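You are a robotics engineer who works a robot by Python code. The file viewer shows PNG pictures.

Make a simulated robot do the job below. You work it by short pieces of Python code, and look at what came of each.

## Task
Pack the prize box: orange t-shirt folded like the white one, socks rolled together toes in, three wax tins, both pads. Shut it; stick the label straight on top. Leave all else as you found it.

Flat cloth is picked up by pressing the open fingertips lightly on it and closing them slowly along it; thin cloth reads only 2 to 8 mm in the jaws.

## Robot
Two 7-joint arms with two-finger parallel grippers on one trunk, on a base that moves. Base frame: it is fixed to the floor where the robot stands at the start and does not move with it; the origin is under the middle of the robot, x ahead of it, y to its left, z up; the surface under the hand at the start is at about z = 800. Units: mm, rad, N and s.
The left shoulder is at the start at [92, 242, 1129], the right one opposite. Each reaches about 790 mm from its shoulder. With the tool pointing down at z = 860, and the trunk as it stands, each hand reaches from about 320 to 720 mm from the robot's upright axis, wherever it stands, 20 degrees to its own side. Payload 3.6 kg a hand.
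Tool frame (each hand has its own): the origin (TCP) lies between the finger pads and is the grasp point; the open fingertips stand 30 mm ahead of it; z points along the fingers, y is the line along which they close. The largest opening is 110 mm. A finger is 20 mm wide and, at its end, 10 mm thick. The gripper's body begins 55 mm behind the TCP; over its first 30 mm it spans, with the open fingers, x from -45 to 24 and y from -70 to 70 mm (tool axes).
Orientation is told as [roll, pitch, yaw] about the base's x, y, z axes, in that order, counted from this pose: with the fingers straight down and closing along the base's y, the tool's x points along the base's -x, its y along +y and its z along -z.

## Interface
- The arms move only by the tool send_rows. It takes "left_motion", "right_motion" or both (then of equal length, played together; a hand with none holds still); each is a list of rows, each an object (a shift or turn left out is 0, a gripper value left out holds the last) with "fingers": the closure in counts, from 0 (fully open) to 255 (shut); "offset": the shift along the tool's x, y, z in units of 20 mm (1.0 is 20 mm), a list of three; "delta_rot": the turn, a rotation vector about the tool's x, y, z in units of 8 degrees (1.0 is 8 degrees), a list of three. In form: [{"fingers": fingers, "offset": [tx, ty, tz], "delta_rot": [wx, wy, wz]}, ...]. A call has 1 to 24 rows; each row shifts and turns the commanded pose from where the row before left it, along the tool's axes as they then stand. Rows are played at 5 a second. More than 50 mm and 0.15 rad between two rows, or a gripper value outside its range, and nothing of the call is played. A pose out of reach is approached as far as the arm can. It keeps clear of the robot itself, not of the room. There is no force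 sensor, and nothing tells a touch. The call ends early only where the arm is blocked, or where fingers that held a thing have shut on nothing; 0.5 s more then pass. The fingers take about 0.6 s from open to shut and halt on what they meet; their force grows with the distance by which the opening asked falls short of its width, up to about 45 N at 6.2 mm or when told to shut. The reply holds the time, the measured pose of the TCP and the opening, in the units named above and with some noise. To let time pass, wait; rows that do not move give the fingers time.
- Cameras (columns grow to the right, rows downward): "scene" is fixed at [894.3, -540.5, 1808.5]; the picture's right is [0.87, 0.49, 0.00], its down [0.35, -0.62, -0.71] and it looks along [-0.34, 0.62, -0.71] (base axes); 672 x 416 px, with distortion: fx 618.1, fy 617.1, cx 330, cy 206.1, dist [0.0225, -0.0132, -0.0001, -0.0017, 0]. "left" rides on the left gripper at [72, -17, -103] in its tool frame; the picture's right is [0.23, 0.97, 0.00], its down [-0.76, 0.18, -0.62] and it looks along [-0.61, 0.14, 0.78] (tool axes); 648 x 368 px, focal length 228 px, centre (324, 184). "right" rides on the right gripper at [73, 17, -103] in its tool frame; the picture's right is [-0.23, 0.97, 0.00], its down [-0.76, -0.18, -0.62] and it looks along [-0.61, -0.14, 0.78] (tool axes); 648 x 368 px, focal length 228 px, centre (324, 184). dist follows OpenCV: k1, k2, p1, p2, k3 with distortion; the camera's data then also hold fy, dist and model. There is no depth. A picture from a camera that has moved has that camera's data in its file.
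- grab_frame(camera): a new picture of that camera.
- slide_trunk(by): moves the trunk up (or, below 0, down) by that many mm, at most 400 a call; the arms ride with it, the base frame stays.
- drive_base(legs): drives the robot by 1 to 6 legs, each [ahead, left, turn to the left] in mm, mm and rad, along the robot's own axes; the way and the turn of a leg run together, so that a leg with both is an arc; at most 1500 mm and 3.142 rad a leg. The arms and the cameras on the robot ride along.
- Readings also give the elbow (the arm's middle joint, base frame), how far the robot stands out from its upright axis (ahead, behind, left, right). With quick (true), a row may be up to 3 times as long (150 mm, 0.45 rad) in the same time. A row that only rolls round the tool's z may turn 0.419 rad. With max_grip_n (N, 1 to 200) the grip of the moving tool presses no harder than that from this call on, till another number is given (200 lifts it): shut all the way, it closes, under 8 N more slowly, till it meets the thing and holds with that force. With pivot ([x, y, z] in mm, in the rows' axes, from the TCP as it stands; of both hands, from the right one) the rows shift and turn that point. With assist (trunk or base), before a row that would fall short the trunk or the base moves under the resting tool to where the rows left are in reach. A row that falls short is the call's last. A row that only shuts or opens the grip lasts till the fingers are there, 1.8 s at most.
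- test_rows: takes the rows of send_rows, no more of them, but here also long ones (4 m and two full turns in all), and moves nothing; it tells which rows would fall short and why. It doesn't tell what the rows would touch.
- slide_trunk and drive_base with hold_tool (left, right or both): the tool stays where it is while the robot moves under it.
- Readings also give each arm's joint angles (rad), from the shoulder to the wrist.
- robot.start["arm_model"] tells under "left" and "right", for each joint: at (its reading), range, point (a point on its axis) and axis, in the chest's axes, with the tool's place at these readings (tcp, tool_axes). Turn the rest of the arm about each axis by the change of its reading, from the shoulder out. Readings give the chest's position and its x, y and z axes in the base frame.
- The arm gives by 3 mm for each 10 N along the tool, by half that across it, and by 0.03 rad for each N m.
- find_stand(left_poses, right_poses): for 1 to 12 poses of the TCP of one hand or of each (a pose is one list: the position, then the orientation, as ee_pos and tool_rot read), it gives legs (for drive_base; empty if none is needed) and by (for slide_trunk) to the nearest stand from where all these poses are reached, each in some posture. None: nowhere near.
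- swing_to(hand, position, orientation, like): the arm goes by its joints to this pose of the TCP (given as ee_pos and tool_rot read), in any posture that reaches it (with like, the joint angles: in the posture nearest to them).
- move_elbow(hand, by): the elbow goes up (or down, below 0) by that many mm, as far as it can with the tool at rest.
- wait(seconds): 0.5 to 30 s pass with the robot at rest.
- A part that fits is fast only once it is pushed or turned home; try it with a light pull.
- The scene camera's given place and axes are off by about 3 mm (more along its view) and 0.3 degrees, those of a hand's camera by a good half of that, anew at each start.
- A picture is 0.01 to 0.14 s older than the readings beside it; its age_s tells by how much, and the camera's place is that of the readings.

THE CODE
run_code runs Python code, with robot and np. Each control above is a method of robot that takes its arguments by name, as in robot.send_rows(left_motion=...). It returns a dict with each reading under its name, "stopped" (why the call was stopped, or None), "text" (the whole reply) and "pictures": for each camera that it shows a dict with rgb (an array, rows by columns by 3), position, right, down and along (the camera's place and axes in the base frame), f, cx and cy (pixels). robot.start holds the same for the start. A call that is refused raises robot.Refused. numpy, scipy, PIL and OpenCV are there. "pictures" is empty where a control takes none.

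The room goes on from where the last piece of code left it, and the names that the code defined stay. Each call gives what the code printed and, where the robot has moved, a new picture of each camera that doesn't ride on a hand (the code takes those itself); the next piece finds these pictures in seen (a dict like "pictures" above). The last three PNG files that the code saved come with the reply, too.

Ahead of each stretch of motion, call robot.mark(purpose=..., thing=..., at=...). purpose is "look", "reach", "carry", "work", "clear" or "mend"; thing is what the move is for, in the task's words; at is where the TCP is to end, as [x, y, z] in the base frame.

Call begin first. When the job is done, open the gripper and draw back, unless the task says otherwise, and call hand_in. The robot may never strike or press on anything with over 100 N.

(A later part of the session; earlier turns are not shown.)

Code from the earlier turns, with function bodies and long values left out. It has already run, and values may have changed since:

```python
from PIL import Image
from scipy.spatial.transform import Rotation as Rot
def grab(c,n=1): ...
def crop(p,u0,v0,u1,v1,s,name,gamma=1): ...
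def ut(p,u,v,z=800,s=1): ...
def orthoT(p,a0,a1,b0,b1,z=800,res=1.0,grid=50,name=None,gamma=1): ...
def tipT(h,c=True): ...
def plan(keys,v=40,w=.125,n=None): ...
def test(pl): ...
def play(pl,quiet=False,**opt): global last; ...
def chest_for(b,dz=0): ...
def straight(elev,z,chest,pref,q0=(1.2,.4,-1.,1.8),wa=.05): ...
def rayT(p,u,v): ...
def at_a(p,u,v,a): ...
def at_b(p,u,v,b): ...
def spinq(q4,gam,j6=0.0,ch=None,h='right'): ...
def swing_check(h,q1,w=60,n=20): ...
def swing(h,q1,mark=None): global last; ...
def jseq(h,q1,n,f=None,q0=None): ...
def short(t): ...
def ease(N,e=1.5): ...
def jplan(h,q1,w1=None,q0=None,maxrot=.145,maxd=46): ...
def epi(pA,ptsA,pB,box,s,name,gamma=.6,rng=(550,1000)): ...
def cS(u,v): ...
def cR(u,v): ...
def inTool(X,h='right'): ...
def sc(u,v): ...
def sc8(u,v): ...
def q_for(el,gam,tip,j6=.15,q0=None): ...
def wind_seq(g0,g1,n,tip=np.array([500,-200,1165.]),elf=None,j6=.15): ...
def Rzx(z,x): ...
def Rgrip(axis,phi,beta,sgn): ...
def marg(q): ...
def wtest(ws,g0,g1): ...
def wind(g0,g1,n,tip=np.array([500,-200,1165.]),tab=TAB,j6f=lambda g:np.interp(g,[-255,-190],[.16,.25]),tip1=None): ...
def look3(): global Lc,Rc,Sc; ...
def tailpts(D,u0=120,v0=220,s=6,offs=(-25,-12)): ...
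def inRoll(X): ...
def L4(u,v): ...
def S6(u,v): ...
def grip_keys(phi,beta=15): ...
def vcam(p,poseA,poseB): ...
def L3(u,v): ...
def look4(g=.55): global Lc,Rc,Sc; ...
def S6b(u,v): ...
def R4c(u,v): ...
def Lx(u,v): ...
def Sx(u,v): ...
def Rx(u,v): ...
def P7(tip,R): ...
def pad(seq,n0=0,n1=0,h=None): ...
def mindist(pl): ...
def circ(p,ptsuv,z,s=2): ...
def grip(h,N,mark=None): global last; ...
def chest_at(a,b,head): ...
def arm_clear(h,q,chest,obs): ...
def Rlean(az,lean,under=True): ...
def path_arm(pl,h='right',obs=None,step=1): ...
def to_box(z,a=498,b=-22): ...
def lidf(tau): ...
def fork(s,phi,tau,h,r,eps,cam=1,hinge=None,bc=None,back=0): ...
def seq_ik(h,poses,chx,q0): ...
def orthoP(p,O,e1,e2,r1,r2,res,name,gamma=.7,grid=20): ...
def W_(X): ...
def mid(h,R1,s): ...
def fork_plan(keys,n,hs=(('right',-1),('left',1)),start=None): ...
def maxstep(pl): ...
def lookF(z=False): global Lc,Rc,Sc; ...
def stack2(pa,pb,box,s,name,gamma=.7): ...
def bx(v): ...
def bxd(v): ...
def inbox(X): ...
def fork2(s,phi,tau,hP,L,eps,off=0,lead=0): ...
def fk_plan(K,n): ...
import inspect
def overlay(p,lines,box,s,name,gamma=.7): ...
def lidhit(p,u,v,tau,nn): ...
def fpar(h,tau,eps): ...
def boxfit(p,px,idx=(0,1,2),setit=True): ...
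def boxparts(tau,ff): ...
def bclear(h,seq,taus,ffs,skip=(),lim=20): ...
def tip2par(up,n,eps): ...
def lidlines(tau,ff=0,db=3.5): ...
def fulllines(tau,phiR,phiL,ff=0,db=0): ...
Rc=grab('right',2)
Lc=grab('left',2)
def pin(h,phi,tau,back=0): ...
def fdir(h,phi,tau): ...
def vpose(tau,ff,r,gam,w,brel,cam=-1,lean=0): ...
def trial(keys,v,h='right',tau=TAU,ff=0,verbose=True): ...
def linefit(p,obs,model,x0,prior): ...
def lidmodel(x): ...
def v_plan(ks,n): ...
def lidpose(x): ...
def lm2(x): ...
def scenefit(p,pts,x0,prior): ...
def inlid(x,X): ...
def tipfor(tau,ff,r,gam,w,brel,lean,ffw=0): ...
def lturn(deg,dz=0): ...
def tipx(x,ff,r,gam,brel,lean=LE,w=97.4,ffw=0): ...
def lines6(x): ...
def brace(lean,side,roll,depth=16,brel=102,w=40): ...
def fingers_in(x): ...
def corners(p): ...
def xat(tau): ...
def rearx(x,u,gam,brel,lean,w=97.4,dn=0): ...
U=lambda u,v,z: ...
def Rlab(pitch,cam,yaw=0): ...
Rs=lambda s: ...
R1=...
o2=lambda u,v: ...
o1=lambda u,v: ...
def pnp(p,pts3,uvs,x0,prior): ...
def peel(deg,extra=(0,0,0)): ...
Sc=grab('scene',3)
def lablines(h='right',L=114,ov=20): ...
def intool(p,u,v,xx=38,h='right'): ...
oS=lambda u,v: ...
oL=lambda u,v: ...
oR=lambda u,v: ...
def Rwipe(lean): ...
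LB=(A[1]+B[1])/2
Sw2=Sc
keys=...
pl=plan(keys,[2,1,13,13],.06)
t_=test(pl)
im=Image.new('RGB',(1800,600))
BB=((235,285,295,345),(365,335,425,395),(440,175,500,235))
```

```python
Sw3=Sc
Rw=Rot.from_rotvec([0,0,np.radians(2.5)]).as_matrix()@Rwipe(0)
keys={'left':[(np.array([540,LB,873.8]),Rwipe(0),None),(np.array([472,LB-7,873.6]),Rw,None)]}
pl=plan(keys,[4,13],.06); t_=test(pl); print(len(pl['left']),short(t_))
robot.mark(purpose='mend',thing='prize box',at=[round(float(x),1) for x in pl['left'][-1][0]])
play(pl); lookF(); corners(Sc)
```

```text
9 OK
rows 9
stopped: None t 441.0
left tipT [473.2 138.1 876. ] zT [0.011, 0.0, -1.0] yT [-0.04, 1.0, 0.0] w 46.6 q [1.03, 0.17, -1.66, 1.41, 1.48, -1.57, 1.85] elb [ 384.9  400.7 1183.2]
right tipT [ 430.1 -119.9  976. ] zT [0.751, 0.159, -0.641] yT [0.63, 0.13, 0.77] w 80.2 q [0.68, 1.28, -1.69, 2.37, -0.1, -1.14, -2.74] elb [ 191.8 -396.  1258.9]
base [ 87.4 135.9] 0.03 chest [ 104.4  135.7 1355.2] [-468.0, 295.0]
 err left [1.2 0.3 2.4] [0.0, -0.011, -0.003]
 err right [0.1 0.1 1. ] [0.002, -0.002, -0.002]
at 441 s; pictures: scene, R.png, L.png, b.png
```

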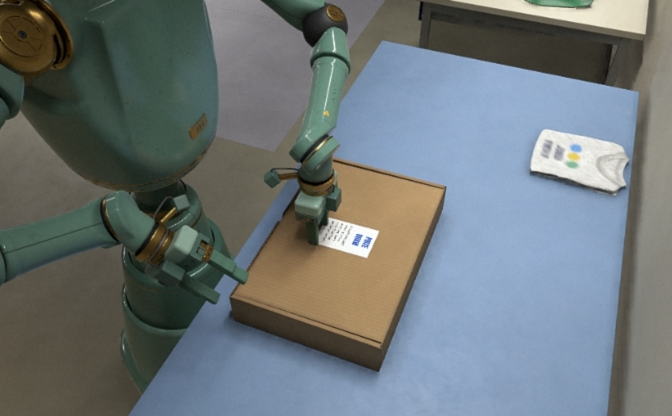

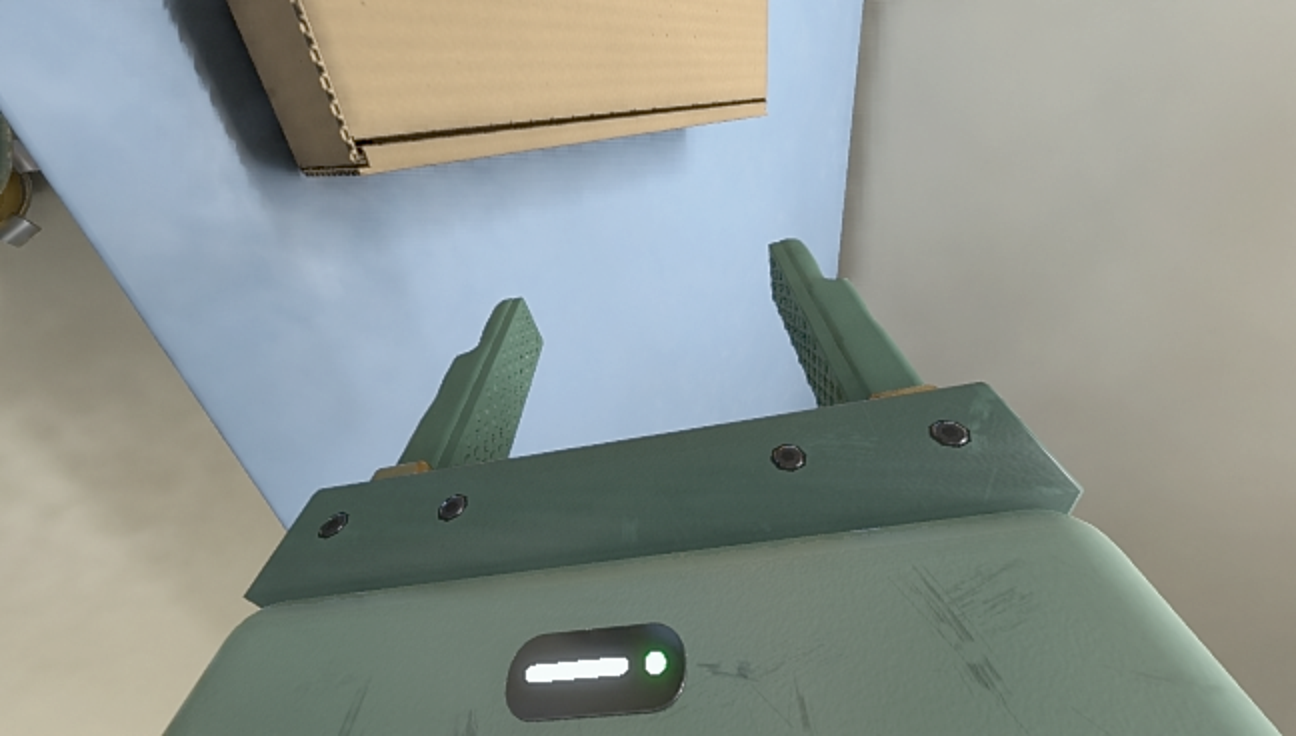

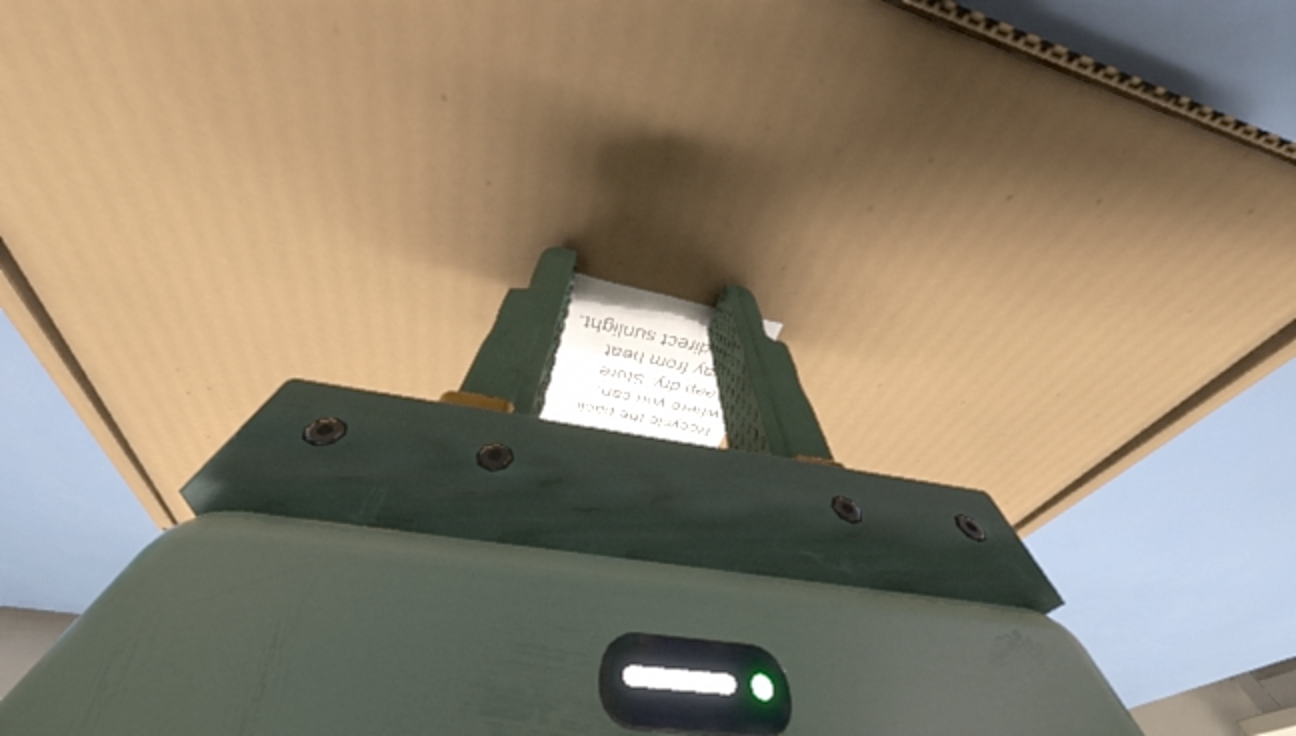

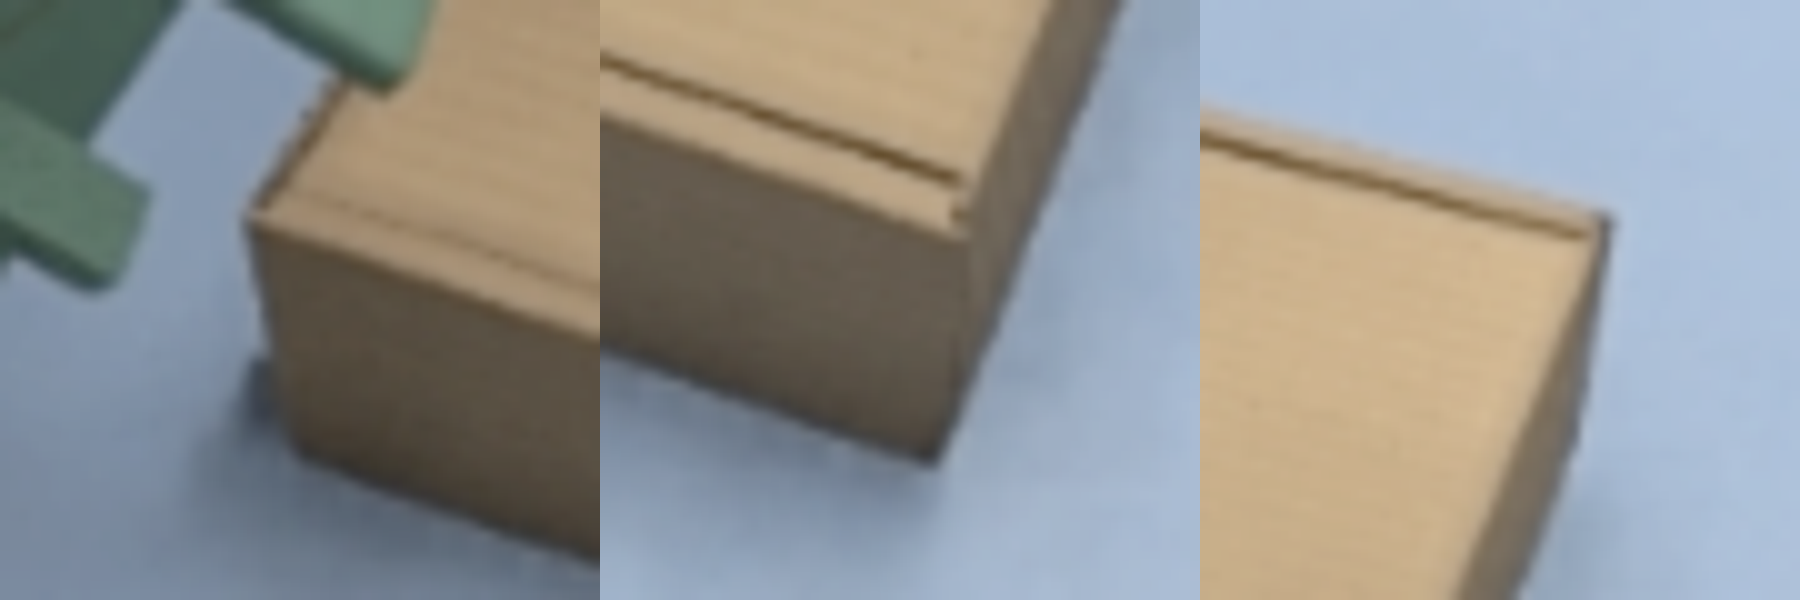

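```python
boxfit(Sc,[(205+29.6,275+45.6),(345+33.7,325+46.6),(405+41.5,165+21.8)],setit=False)
A=ut(Lc,783/2-.5,322/2-.5,876); B=ut(Lc,578/2-.5,273/2-.5,876); C=ut(Lc,540/2-.5,418/2-.5,876); print(A.round(1),B.round(1),C.round(1))
NA=(A[0]+B[0])/2; LB2=A[1]-38; print(NA,LB2)
Rw=Rwipe(0)
ks=[(np.array([478,LB2-2,881.]),Rw,44),(np.array([NA+55,LB2,881.]),Rw,44),(np.array([NA+57,LB2,873.6]),Rw,44)]
pl1=plan({'left':ks},[8,22,6],.06); print(len(pl1['left']),short(test(pl1)))
robot.mark(purpose='work',thing='label',at=[round(float(x),1) for x in pl1['left'][-1][0]])
play(pl1)
ks=[(np.array([NA+60,LB2,881.5]),Rw,44),(np.array([NA+95,LB2,881.5]),Rw,44),(np.array([NA+97,LB2,874.0]),Rw,44)]
pl1=plan({'left':ks},[8,20,6],.06); print(len(pl1['left']),short(test(pl1)))
robot.mark(purpose='work',thing='label',at=[round(float(x),1) for x in pl1['left'][-1][0]])
play(pl1); Lc=grab('left',2); crop(Lc,0,0,648,368,2,'L.png',.8)
```

```text
scene hinge [680.7 148.1] psi 0.12 res [[0.3, 0.5], [-0.0, -0.4], [-0.3, -0.0]]
[471.8 185.2 876. ] [472.3 114.2 876. ] [540.9 110.4 876. ]
472.02221007995854 147.23872129999623
7 OK
rows 7
stopped: None t 442.8
left tipT [529.  147.  876.9] zT [0.003, -0.0, -1.0] yT [0.0, 1.0, 0.0] w 43.9 q [1.06, 0.11, -1.6, 1.17, 1.53, -1.53, 1.58] elb [ 390.1  384.  1190.2]
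right tipT [ 429.1 -119.7  976.1] zT [0.751, 0.158, -0.641] yT [0.63, 0.13, 0.77] w 80.2 q [0.68, 1.28, -1.69, 2.37, -0.1, -1.14, -2.74] elb [ 191.8 -396.  1258.9]
base [ 87.4 135.9] 0.03 chest [ 102.9  136.2 1355.4] [-468.0, 295.0]
 err left [-0.  -0.2  3.3] [-0.0, -0.003, -0.0]
 err right [-0.9  0.3  1.1] [0.0, -0.002, -0.002]
6 OK
rows 6
stopped: None t 444.2
left tipT [568.7 146.9 877.3] zT [0.002, -0.0, -1.0] yT [0.0, 1.0, 0.0] w 43.9 q [1.07, 0.02, -1.54, 0.92, 1.56, -1.5, 1.4] elb [ 392.1  354.5 1196. ]
right tipT [ 429.  -119.8  976.1] zT [0.751, 0.158, -0.641] yT [0.63, 0.13, 0.77] w 80.2 q [0.68, 1.28, -1.69, 2.37, -0.1, -1.14, -2.74] elb [ 191.8 -396.  1258.9]
base [ 87.3 135.9] 0.03 chest [ 102.8  136.1 1355.4] [-468.0, 295.0]
 err left [-0.3 -0.3  3.3] [-0.0, -0.002, -0.0]
 err right [-1.   0.2  1.1] [0.0, -0.002, -0.002]
at 444 s; pictures: scene, L.png
```

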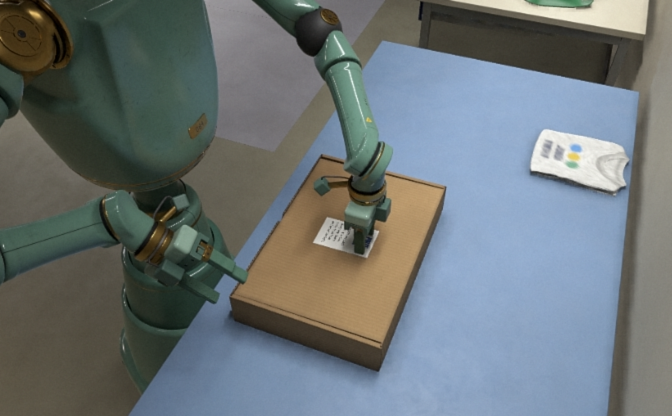

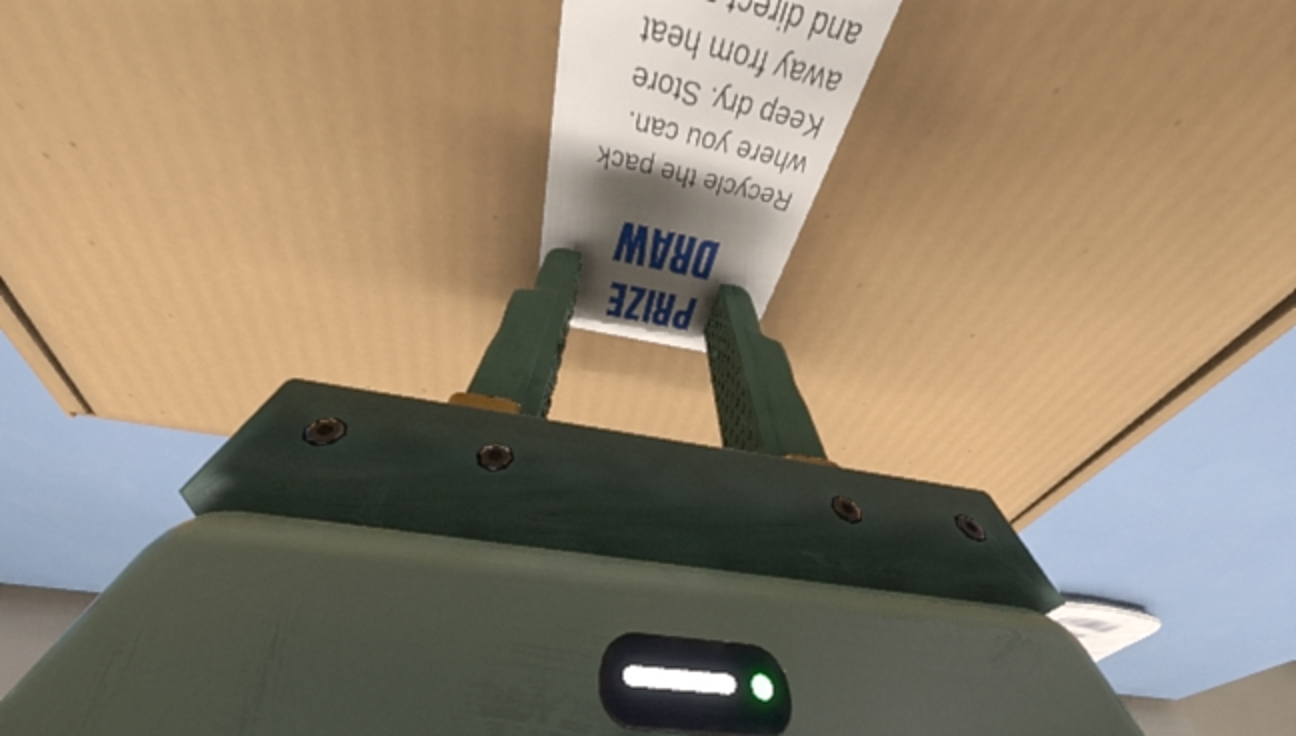

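```python
tl=tipT('left'); tr=tipT('right')
keys={'left':[(tl+[-2,3,45],None,60),(np.array([500,390,1020.]),None,110)],'right':[(tr+[0,-15,4],None,90),(np.array([440,-215,1000.]),None,110)]}
pl=plan(keys,[30,45],.1); t_=test(pl); print(len(pl['left']),short(t_))
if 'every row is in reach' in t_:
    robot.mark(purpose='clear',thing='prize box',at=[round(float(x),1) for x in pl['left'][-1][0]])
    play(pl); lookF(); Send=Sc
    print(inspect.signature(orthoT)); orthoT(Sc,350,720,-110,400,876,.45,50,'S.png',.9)
```

```text
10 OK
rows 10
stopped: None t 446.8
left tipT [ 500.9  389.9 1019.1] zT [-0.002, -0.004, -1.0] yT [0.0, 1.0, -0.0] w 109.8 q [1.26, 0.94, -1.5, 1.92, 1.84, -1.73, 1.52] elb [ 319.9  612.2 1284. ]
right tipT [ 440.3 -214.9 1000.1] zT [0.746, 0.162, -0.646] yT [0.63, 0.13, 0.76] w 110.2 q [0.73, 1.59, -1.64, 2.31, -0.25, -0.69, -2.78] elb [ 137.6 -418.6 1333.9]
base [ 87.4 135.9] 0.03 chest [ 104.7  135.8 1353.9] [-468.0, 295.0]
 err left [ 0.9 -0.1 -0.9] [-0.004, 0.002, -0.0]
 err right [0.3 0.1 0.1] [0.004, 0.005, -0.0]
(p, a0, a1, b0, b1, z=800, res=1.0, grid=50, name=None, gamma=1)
at 447 s; pictures: scene, R.png, L.png, S.png
```

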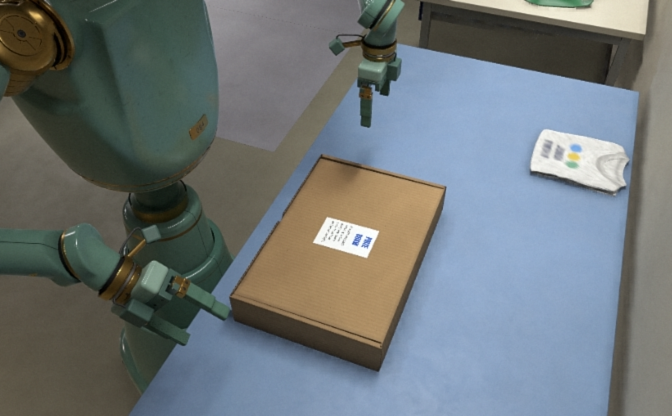

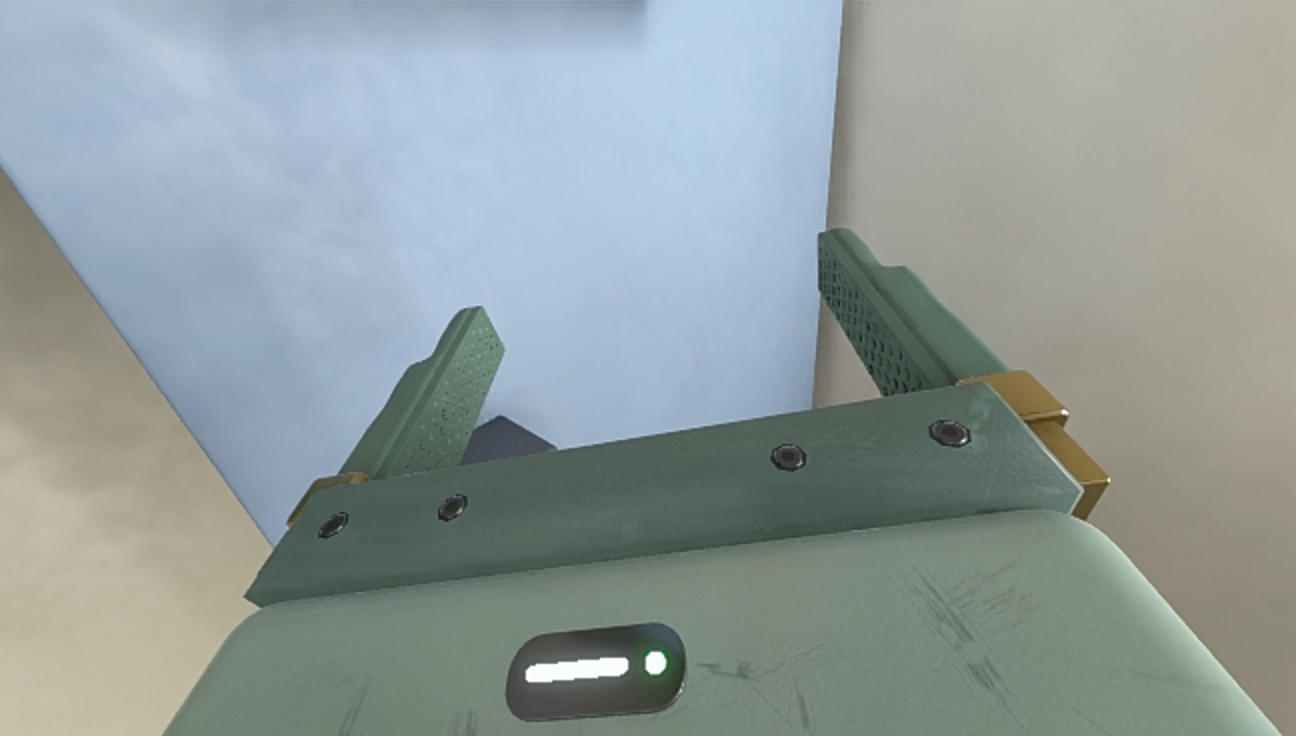

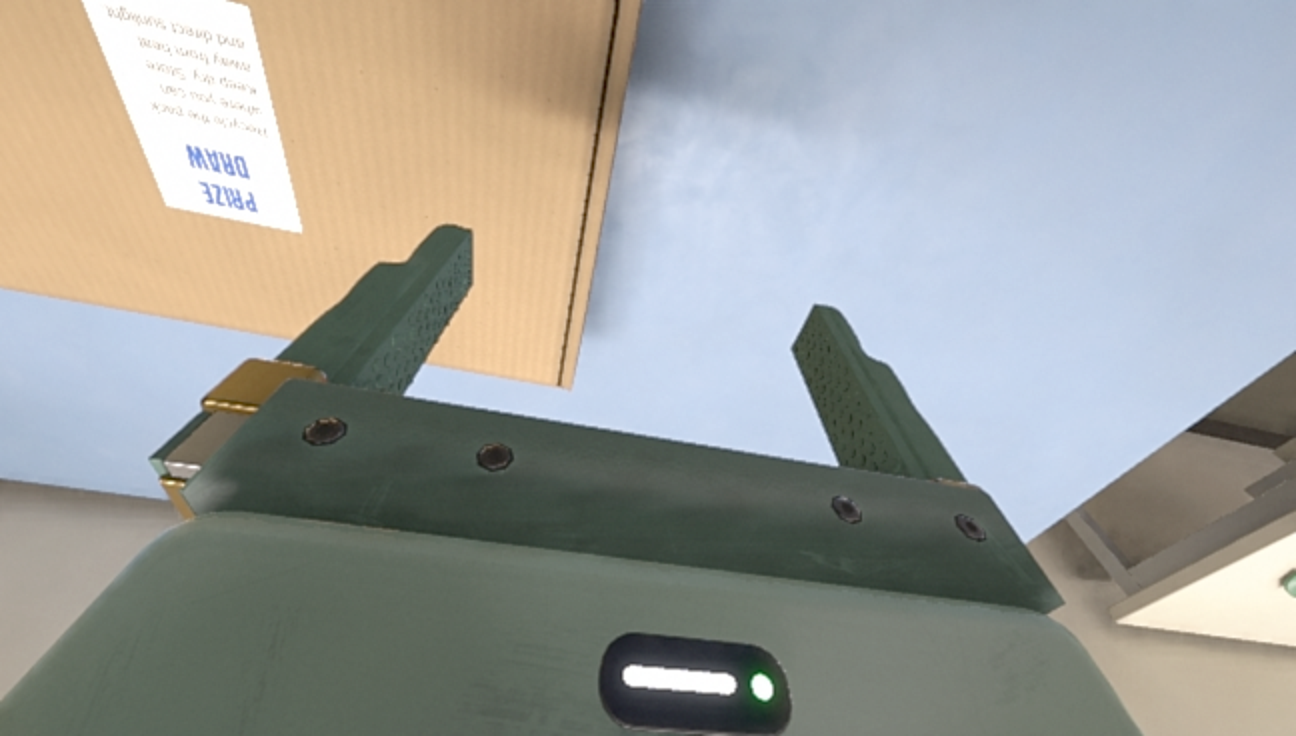

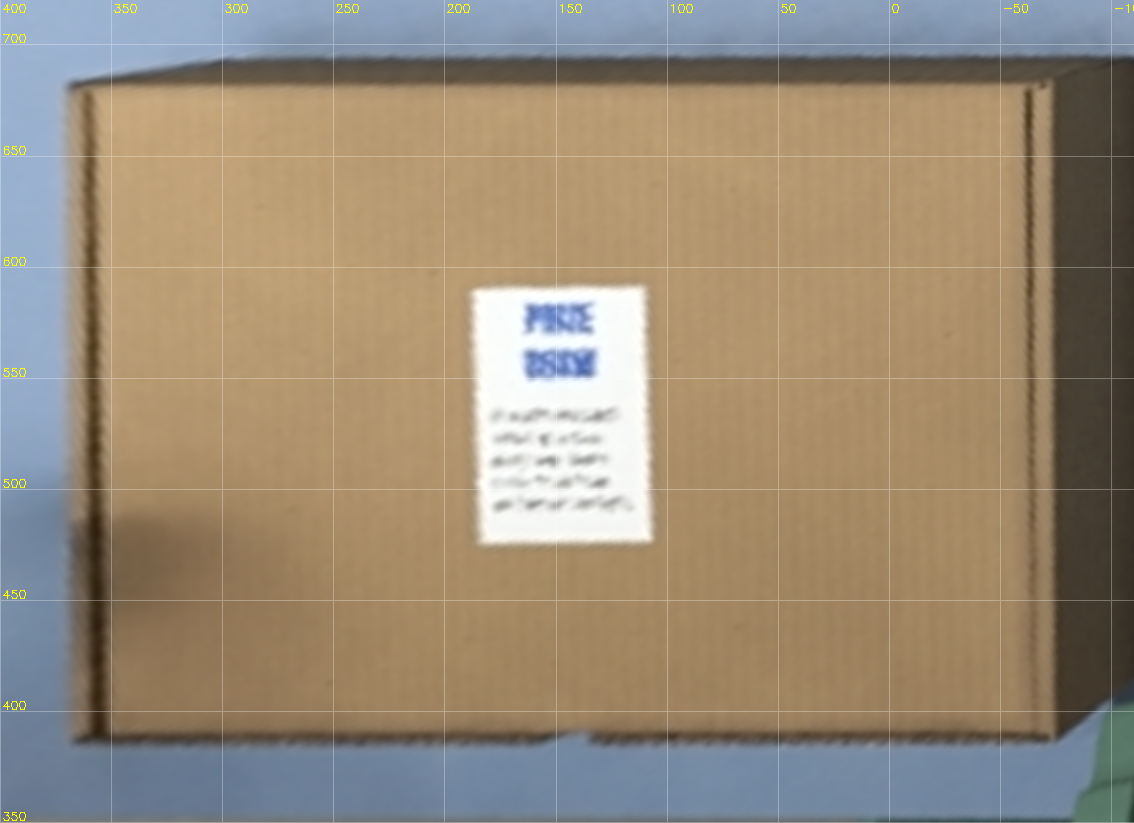

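```python
robot.wait(seconds=5); Sc=grab('scene',3)
print('changed px',(np.abs(Sc['rgb'].astype(int)-Send['rgb']).max(2)[140:380,230:460]>25).sum())
U=lambda u,v: ut(Lc,u/2-.5,v/2-.5,875.5)
fl,fr,nl,r0=U(302,233),U(166,206),U(249,6),U(83,0); b1,b0,s1,s0=U(570,390),U(0,289),U(561,384),U(617,0)
ang=lambda A,B: round(float(np.degrees(np.arctan2(A[1]-B[1],A[0]-B[0]))),2)
print('label sides',ang(fl,nl),ang(fr,r0),'far edge',ang(fl,fr)-90,'| box side',ang(s1,s0),'back',ang(b1,b0)-90)
print('dispenser corner now',ut(Rc,500/2-.5,416/2-.5,800.7).round(1),'before',ut(R1,448/2-.5,192/2-.5,800.7).round(1))
stack2(robot.start['pictures']['scene'],Sc,(200,0,672,416),2,'a.png',.9)
```

```text
changed px 0
label sides -0.66 -0.99 far edge 0.4300000000000068 | box side 0.13 back -0.28000000000000114
dispenser corner now [ 465.7 -357.4  800.7] before [ 463.5 -353.3  800.7]
at 452 s; pictures: scene, a.png
```

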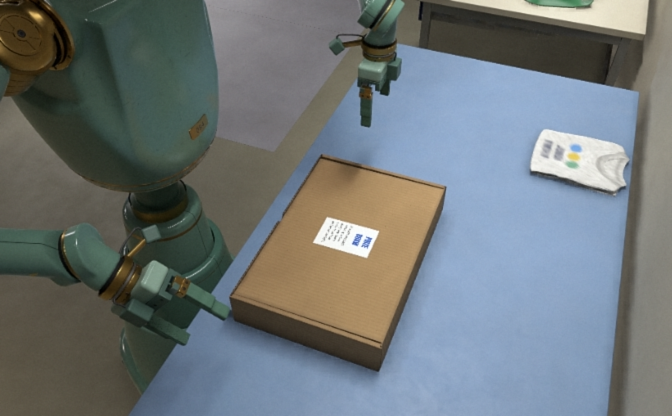

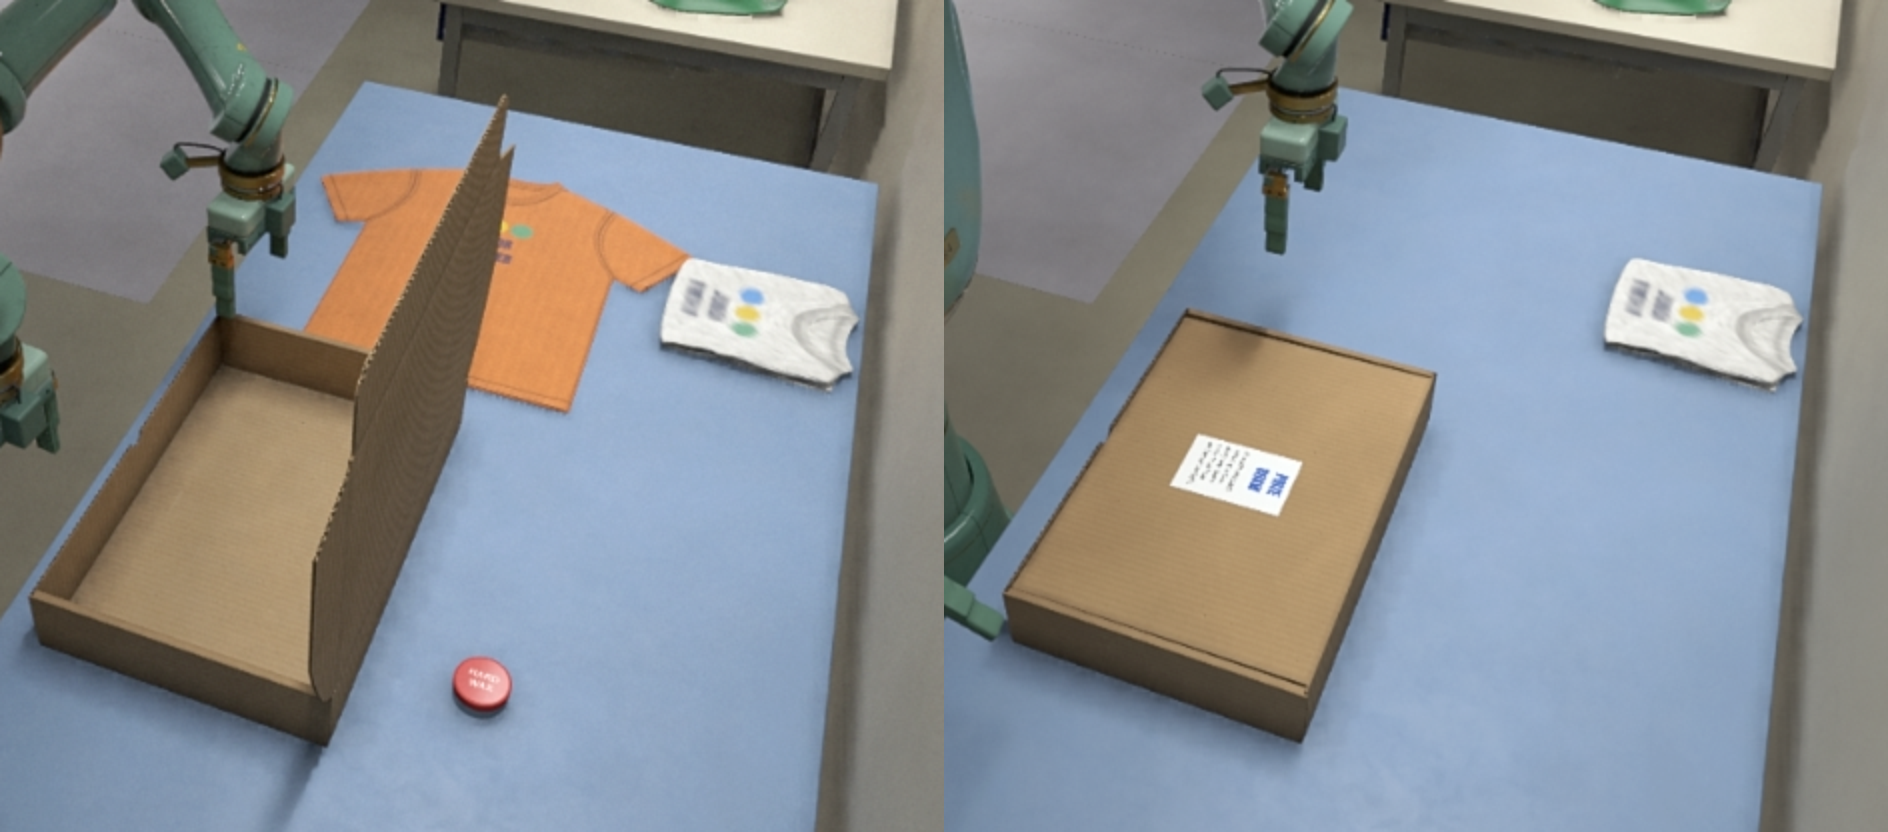

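Request:
hand_in()

```text
Handed in.
```

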